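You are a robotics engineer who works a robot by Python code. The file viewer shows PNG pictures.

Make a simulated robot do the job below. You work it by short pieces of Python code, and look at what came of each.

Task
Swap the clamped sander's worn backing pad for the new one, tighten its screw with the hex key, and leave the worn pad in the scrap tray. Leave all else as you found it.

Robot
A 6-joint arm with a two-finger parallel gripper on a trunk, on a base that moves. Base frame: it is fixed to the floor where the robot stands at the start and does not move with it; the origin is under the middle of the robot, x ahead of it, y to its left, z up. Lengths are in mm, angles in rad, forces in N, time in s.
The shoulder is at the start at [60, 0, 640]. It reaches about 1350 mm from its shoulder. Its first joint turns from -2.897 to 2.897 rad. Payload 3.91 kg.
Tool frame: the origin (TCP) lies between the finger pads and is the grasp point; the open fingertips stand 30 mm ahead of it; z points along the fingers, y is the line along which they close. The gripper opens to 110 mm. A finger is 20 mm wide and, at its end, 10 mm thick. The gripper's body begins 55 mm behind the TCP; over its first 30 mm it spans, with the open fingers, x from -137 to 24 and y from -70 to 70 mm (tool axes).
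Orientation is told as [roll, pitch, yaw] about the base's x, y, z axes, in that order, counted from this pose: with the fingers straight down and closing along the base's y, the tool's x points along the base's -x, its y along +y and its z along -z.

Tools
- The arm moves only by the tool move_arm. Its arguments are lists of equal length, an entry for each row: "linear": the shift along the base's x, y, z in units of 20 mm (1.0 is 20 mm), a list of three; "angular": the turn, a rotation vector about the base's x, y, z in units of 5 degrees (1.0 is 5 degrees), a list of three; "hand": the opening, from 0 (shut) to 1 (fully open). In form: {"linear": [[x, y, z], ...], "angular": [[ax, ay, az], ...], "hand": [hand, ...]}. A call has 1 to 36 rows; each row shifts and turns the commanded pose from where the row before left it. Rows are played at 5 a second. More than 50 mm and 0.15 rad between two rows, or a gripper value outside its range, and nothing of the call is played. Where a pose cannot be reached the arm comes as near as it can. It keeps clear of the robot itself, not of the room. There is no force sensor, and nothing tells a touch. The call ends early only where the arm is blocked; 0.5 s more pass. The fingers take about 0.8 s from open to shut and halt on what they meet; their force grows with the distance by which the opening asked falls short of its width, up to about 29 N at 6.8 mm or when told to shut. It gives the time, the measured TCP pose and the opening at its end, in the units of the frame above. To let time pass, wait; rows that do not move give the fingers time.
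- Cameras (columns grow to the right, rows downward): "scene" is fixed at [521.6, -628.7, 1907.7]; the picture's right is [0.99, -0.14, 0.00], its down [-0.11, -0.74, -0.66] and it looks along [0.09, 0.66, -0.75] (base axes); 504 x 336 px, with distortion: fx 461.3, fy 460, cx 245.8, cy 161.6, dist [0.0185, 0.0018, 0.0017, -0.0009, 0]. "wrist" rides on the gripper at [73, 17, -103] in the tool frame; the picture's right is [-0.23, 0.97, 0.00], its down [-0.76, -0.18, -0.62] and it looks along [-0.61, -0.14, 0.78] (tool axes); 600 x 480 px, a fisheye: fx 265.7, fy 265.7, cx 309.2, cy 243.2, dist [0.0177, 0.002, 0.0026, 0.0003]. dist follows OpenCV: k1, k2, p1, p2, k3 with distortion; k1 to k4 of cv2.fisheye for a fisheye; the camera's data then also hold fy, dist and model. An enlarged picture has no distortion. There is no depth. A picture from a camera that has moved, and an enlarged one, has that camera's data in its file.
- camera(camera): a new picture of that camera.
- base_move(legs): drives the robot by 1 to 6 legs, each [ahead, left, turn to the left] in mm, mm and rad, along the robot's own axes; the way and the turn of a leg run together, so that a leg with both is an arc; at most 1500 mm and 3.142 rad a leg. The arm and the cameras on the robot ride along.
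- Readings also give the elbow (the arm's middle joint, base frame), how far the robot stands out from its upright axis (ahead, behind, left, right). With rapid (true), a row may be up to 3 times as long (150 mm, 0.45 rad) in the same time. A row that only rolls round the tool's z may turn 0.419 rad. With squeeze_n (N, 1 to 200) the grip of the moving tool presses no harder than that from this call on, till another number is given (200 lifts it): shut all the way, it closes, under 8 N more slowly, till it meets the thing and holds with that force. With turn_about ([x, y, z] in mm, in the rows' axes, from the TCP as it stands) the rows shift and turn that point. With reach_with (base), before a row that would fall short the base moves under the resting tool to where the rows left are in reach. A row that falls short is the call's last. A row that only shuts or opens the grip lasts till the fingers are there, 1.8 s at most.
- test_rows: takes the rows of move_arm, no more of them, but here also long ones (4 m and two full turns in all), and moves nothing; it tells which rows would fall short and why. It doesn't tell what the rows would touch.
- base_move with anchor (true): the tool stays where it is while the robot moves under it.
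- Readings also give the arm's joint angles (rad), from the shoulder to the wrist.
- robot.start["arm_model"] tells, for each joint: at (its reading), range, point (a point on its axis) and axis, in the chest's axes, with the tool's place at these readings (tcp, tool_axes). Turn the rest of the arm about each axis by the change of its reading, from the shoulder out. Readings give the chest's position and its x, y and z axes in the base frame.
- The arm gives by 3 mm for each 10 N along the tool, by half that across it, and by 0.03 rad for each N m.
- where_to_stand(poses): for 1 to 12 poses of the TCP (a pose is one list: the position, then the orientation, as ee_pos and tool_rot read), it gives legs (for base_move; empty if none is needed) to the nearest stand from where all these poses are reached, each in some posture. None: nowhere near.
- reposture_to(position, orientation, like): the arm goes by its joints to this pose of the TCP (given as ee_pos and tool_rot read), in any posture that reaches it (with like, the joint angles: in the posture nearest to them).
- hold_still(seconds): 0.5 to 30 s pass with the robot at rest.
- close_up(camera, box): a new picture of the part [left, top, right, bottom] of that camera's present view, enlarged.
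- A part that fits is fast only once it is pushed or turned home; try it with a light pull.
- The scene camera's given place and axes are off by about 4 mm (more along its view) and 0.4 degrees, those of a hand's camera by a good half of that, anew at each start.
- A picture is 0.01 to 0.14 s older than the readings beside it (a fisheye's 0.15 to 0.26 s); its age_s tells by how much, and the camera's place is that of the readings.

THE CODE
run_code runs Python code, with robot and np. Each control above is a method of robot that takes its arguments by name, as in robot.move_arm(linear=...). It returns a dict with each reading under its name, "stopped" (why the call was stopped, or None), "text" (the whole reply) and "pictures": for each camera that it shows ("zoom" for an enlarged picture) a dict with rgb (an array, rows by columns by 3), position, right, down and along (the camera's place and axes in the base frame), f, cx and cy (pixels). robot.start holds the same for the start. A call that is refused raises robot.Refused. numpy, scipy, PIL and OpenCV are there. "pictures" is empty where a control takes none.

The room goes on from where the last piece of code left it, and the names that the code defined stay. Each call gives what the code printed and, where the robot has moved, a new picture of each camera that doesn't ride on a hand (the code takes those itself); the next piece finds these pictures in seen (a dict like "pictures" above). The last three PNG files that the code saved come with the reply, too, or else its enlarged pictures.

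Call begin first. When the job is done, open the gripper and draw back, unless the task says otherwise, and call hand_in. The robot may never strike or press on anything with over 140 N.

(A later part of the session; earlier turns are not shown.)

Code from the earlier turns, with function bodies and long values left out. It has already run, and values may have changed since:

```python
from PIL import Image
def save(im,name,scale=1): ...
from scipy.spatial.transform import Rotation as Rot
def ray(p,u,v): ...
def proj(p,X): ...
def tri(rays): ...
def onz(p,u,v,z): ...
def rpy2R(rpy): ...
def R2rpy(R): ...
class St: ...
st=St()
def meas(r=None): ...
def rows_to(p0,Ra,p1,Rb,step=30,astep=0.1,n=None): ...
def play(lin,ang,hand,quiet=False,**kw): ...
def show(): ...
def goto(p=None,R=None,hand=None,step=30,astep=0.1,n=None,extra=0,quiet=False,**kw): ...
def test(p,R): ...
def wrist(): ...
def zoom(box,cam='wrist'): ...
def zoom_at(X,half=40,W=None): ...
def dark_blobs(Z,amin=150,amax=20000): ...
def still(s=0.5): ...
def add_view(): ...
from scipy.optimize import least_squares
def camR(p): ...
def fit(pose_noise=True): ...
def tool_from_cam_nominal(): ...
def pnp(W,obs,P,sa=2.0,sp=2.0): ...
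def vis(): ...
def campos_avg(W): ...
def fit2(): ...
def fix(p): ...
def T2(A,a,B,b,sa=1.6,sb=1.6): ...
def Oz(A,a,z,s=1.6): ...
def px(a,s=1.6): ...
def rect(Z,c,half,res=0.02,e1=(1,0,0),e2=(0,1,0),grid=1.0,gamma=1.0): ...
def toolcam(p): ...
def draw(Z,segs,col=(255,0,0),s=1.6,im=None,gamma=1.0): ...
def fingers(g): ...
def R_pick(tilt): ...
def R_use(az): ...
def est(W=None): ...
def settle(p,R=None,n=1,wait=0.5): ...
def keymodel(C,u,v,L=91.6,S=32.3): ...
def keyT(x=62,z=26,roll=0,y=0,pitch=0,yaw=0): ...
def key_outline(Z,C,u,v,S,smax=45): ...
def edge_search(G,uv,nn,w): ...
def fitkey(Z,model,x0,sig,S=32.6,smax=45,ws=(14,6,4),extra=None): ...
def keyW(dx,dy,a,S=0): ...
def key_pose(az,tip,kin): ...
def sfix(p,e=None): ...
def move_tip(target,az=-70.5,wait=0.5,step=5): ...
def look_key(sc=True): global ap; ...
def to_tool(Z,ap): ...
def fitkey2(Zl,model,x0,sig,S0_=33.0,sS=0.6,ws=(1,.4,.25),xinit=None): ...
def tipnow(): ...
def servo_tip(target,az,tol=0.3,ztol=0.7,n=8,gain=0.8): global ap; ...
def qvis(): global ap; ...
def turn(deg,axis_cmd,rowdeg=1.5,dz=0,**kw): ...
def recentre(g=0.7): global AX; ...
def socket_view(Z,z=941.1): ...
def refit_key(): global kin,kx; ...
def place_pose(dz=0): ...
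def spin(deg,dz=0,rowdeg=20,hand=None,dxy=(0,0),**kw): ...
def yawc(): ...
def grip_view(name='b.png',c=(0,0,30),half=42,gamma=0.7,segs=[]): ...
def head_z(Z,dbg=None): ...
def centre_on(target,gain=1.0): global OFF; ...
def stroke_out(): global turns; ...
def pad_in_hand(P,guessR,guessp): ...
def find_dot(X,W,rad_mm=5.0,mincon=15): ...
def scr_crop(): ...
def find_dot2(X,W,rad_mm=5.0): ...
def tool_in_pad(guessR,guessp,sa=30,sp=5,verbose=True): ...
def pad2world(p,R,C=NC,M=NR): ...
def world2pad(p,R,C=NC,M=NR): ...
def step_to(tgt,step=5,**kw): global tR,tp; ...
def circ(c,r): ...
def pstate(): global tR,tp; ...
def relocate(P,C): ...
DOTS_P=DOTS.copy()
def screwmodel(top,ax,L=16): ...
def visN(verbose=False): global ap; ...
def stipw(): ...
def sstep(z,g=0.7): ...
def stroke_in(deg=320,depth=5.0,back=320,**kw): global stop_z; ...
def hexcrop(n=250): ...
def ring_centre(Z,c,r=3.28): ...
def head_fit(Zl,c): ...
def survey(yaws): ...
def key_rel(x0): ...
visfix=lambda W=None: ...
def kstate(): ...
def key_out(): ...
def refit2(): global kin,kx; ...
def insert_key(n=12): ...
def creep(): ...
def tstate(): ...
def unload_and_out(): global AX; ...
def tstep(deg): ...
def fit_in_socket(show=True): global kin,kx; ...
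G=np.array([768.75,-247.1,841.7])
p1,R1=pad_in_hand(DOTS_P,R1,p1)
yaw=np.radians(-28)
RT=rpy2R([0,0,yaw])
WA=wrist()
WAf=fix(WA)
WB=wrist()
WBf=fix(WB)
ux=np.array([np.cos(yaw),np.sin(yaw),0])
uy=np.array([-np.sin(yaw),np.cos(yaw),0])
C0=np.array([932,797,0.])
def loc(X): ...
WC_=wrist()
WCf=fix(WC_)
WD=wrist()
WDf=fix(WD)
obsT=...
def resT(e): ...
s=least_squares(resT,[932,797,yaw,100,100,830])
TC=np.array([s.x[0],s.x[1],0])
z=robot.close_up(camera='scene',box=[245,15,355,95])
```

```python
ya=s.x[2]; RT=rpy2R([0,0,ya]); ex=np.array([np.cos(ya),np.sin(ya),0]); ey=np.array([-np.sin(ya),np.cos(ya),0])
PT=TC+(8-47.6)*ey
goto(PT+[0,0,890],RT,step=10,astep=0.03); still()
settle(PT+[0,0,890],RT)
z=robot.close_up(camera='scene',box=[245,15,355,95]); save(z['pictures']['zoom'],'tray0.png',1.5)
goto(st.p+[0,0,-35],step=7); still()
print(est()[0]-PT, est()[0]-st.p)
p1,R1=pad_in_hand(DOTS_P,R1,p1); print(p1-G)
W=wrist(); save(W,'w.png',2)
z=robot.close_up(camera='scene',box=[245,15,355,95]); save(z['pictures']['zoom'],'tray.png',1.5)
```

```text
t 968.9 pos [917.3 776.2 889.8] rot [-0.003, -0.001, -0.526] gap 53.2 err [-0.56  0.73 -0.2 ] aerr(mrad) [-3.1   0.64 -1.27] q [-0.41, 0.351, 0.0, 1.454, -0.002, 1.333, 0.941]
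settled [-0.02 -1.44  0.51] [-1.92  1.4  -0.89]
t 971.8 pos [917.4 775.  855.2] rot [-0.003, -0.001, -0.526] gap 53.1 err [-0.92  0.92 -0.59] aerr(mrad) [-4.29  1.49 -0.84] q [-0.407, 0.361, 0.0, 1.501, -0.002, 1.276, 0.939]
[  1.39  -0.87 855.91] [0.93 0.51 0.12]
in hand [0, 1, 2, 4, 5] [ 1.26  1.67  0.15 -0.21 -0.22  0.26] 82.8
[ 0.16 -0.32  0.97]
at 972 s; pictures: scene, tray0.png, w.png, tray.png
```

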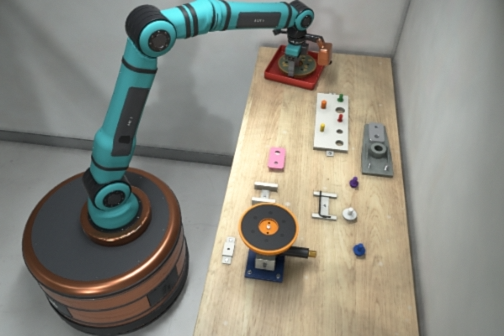

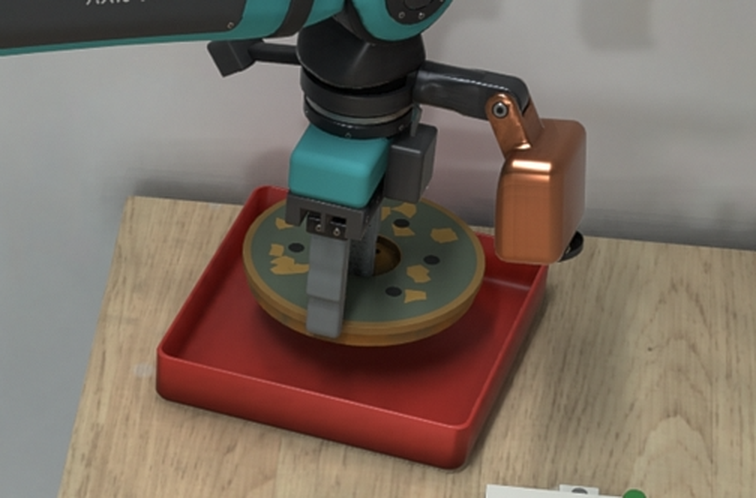

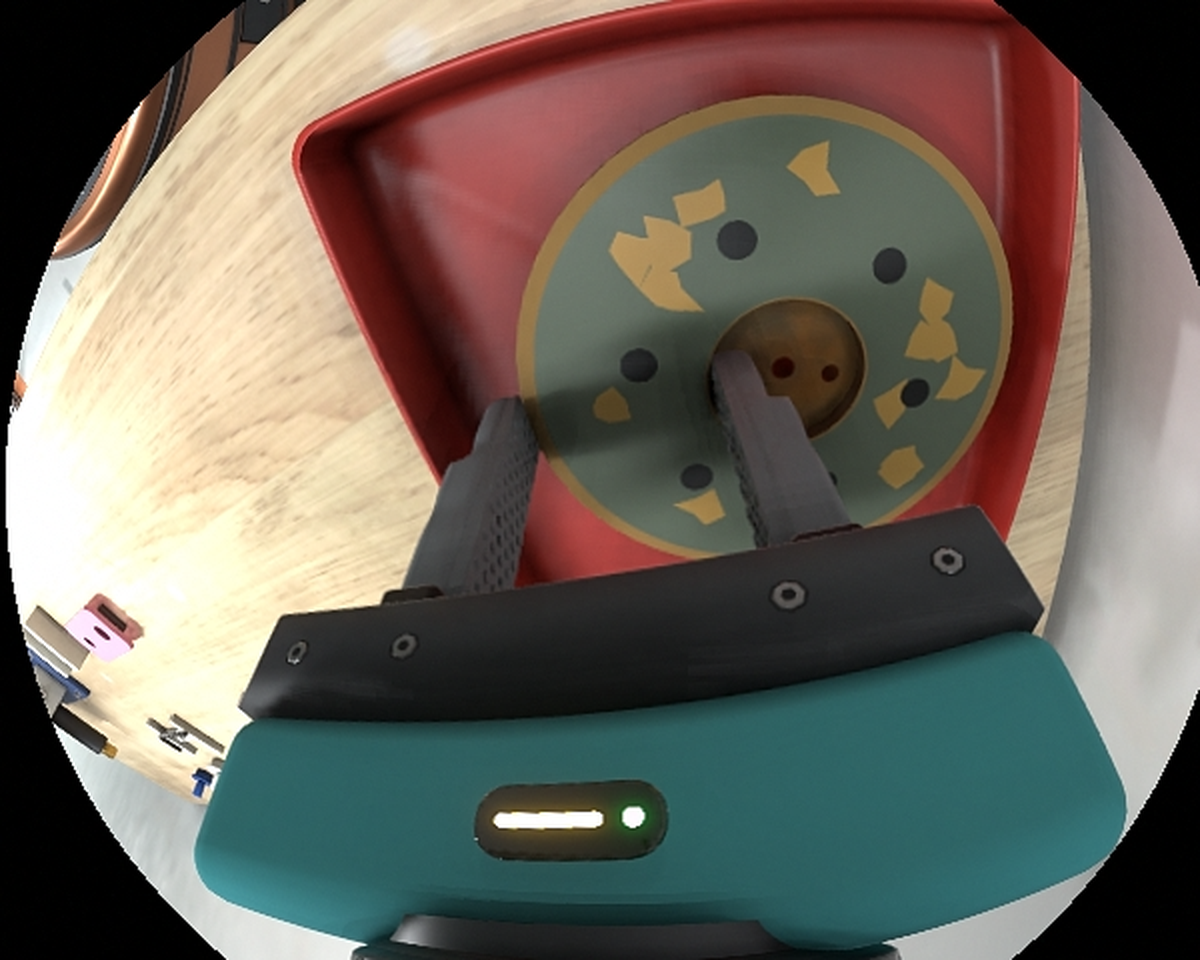

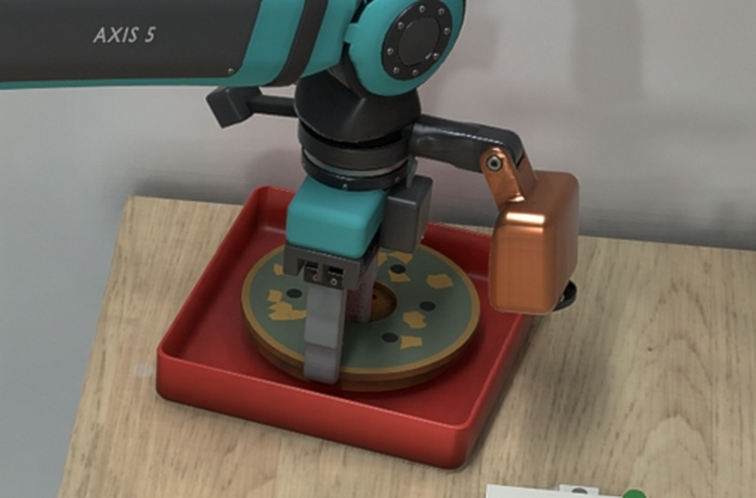

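```python
goto(st.p+[0,0,-6],step=3,quiet=True); still()
offs=[]
for k in range(7):
    pe,Re=est(); pp,RR=pad_in_hand(DOTS_P,R1,p1)
    tilt=1000*Rot.from_matrix(RR@R1.T).as_rotvec()
    print('z',round(pe[2],2),'cmd',round(st.p[2],2),'off',round(pe[2]-st.p[2],2),'rot',st.last['tool_rot'],'slip',np.round(pp-p1,2),np.round(tilt,1))
    offs.append(pe[2]-st.p[2])
    if offs[-1]-offs[0]>1.2 or np.linalg.norm(tilt[:2])>10 or pe[2]<843.2: break
    goto(st.p+[0,0,-1.3],quiet=True); still()
z=robot.close_up(camera='scene',box=[245,15,355,95]); save(z['pictures']['zoom'],'tray.png',1.5)
```

```text
in hand [0, 1, 2, 4, 5] [ 0.21  0.44 -0.01 -0.01 -0.03  0.03] 104.1
z 849.47 cmd 849.79 off -0.32 rot [-0.003, -0.001, -0.526] slip [-0.01 -0.03  0.03] [ 0.2  0.4 -0. ]
in hand [0, 1, 2, 4, 5] [ 0.12  0.3   0.03 -0.01 -0.02  0.02] 97.2
z 848.79 cmd 848.49 off 0.3 rot [-0.003, -0.001, -0.526] slip [-0.01 -0.02  0.02] [0.1 0.3 0. ]
in hand [0, 1, 2, 4, 5] [ 0.18  0.14  0.06 -0.01 -0.02  0.01] 95.1
z 847.24 cmd 847.19 off 0.05 rot [-0.003, -0.001, -0.526] slip [-0.01 -0.02  0.01] [0.2 0.1 0.1]
in hand [0, 1, 2, 4, 5] [ 0.5   0.61 -0.02 -0.02 -0.05  0.01] 116.8
z 846.47 cmd 845.89 off 0.57 rot [-0.001, -0.002, -0.526] slip [-0.02 -0.05  0.01] [ 0.5  0.6 -0. ]
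in hand [0, 1, 2, 4, 5] [ 0.2   1.42  0.11  0.01 -0.03  0.01] 105.9
z 846.35 cmd 844.59 off 1.76 rot [-0.001, -0.002, -0.526] slip [ 0.01 -0.03  0.01] [0.2 1.4 0.1]
at 978 s; pictures: scene, tray.png
```

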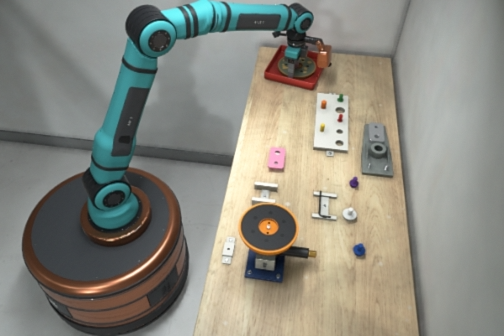

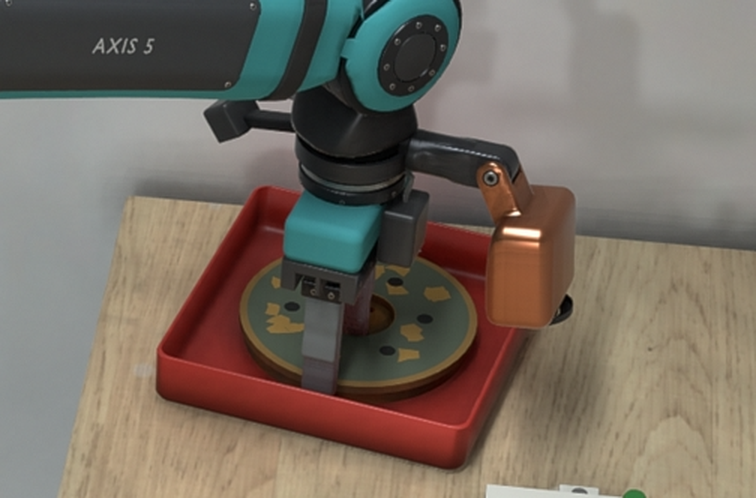

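```python
goto(st.p+[0,0,0.8],quiet=True)
goto(hand=60/110,n=1,extra=4); still()
goto(st.p+[0,0,20],step=5); still()
W=wrist(); save(W,'w0.png',1.5)
goto(st.p+[0,0,130],step=25); still()
W=wrist(); save(W,'w.png',1.5)
z=robot.close_up(camera='scene',box=[245,15,355,95]); save(z['pictures']['zoom'],'tray.png',1.5)
```

```text
t 979.3 pos [917.7 772.4 844.8] rot [-0.003, -0.002, -0.526] gap 60.0 err [-0.62 -1.68 -0.59] aerr(mrad) [-4.79  0.62 -0.84] q [-0.405, 0.365, 0.0, 1.517, -0.002, 1.257, 0.935]
t 981.1 pos [917.  775.8 864.9] rot [-0.003, -0.002, -0.526] gap 60.0 err [-1.32  1.72 -0.49] aerr(mrad) [-4.79  0.62 -0.84] q [-0.408, 0.356, 0.0, 1.489, -0.002, 1.292, 0.939]
t 983.3 pos [917.1 774.3 994.7] rot [-0.003, -0.002, -0.526] gap 60.0 err [-1.22  0.22 -0.69] aerr(mrad) [-4.79  0.62 -0.84] q [-0.408, 0.339, 0.0, 1.281, -0.002, 1.518, 0.937]
at 984 s; pictures: scene, w0.png, w.png, tray.png
```

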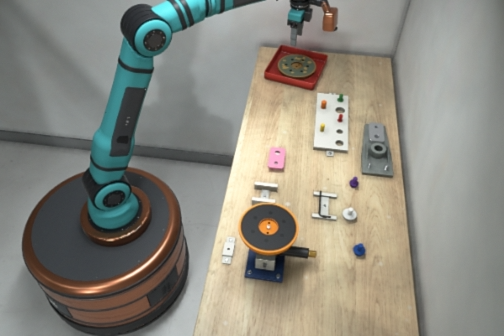

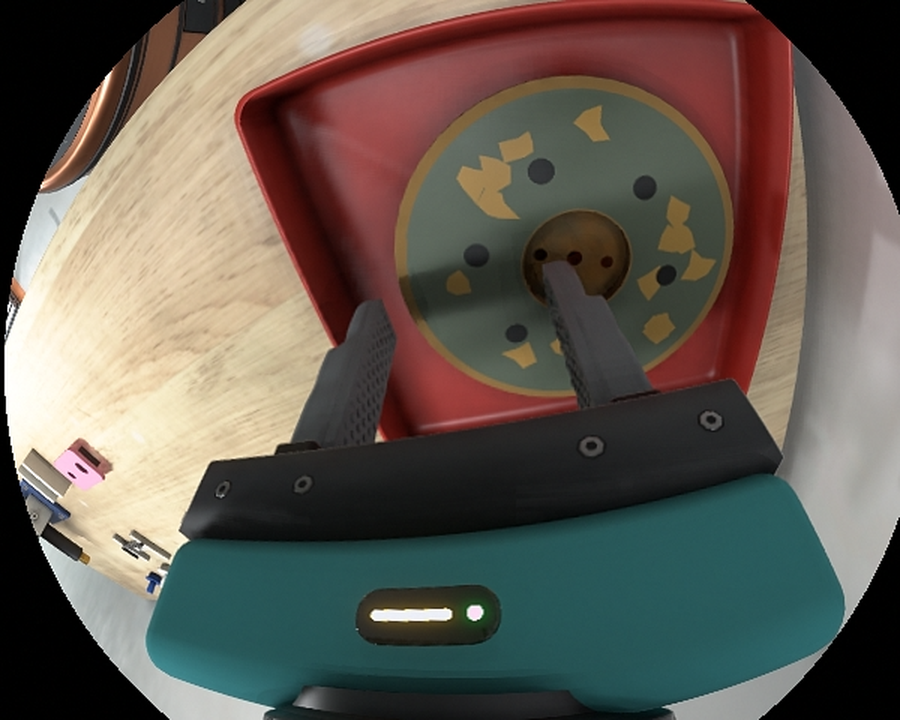

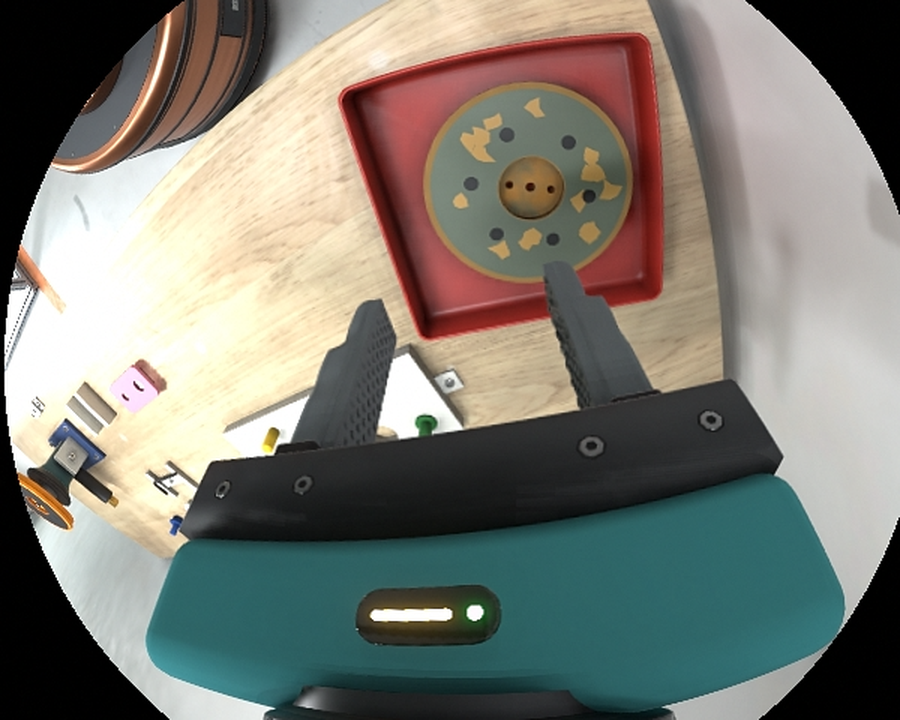

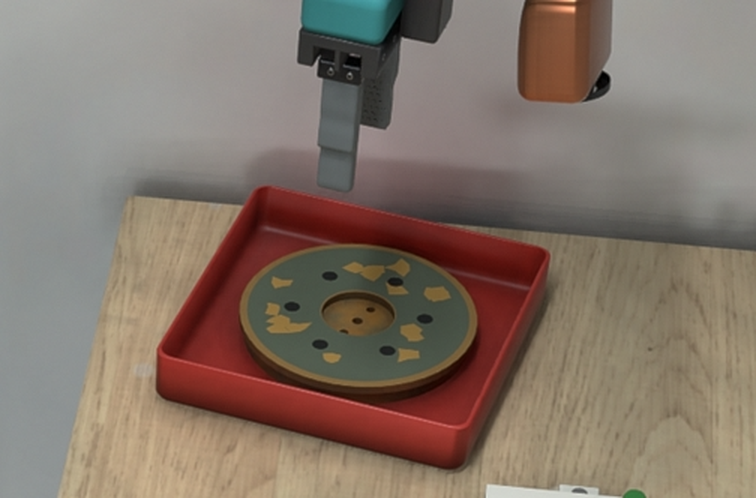

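```python
goto([800,560,1090],[0,0,0],hand=1.0)
goto([690,60,1100],[0,0,0]); still()
W=wrist()
zz=zoom_at(np.array([679.3,5.6,938]),90,W); save(zz,'final_pad.png')
goto([720,450,1100],[0,0,0]); still()
S1=robot.camera(camera='scene')['pictures']['scene']
Sst=robot.start['pictures']['scene']
box=(190,30,430,336)
a=Image.fromarray(Sst['rgb']).crop(box).resize((720,918),Image.LANCZOS); b=Image.fromarray(S1['rgb']).crop(box).resize((720,918),Image.LANCZOS)
c=Image.new('RGB',(1440,918)); c.paste(a,(0,0)); c.paste(b,(720,0)); c.save('cmp.png')
z=robot.close_up(camera='scene',box=[210,170,380,290]); save(z['pictures']['zoom'],'final_scene.png',2)
```

```text
t 986.1 pos [ 800.   559.  1090.6] rot [0.004, 0.001, -0.004] gap 110.1 err [ 0.  -1.   0.6] aerr(mrad) [ 4.    0.99 -4.  ] q [-0.159, 0.04, 0.0, 1.491, 0.003, 1.609, 0.168]
t 990.8 pos [ 693.1   60.9 1101.4] rot [0.004, 0.001, -0.004] gap 110.1 err [3.1 0.9 1.4] aerr(mrad) [ 4.    0.99 -4.  ] q [0.674, 0.082, 0.0, 1.422, 0.002, 1.637, -0.665]
t 995.1 pos [ 720.5  452.5 1101.6] rot [0.004, 0.001, -0.004] gap 110.1 err [0.5 2.5 1.6] aerr(mrad) [ 4.    0.99 -4.  ] q [0.017, -0.105, 0.0, 1.625, 0.003, 1.621, -0.009]
at 996 s; pictures: scene, final_pad.png, cmp.png, final_scene.png
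```

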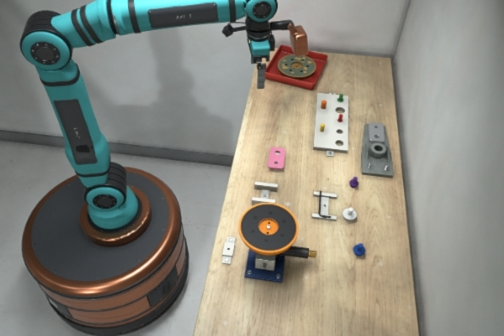

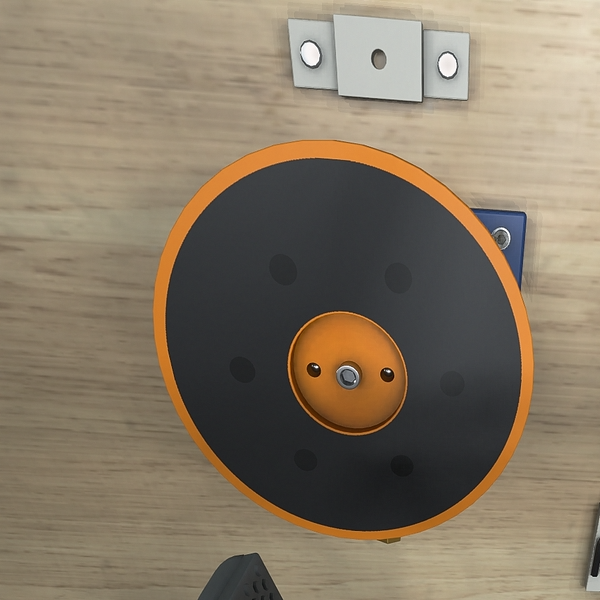

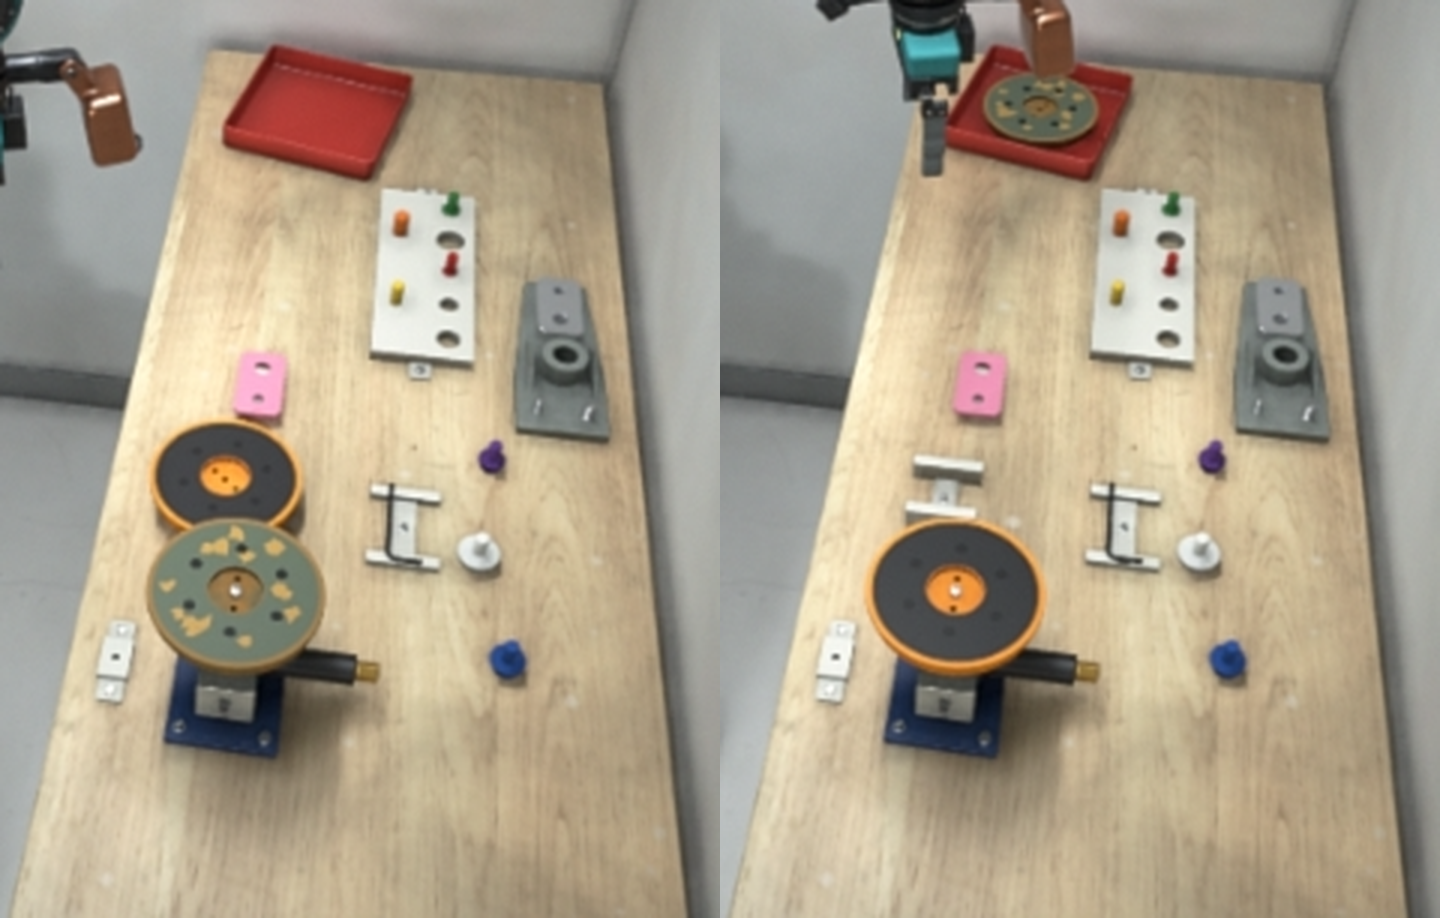

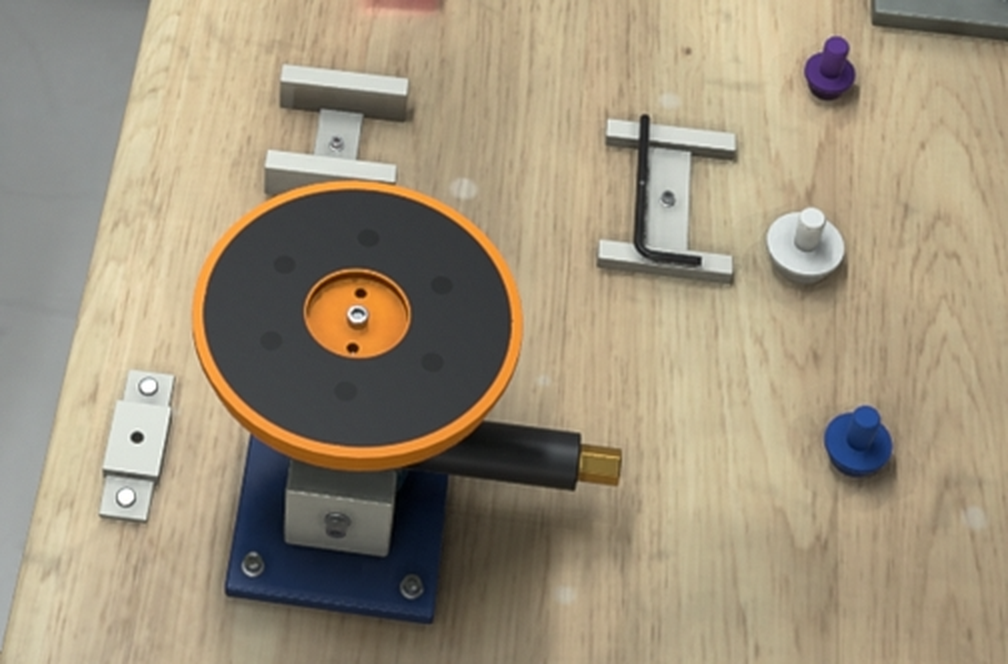

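Request:
hand_in()

```text
Handed in.
```

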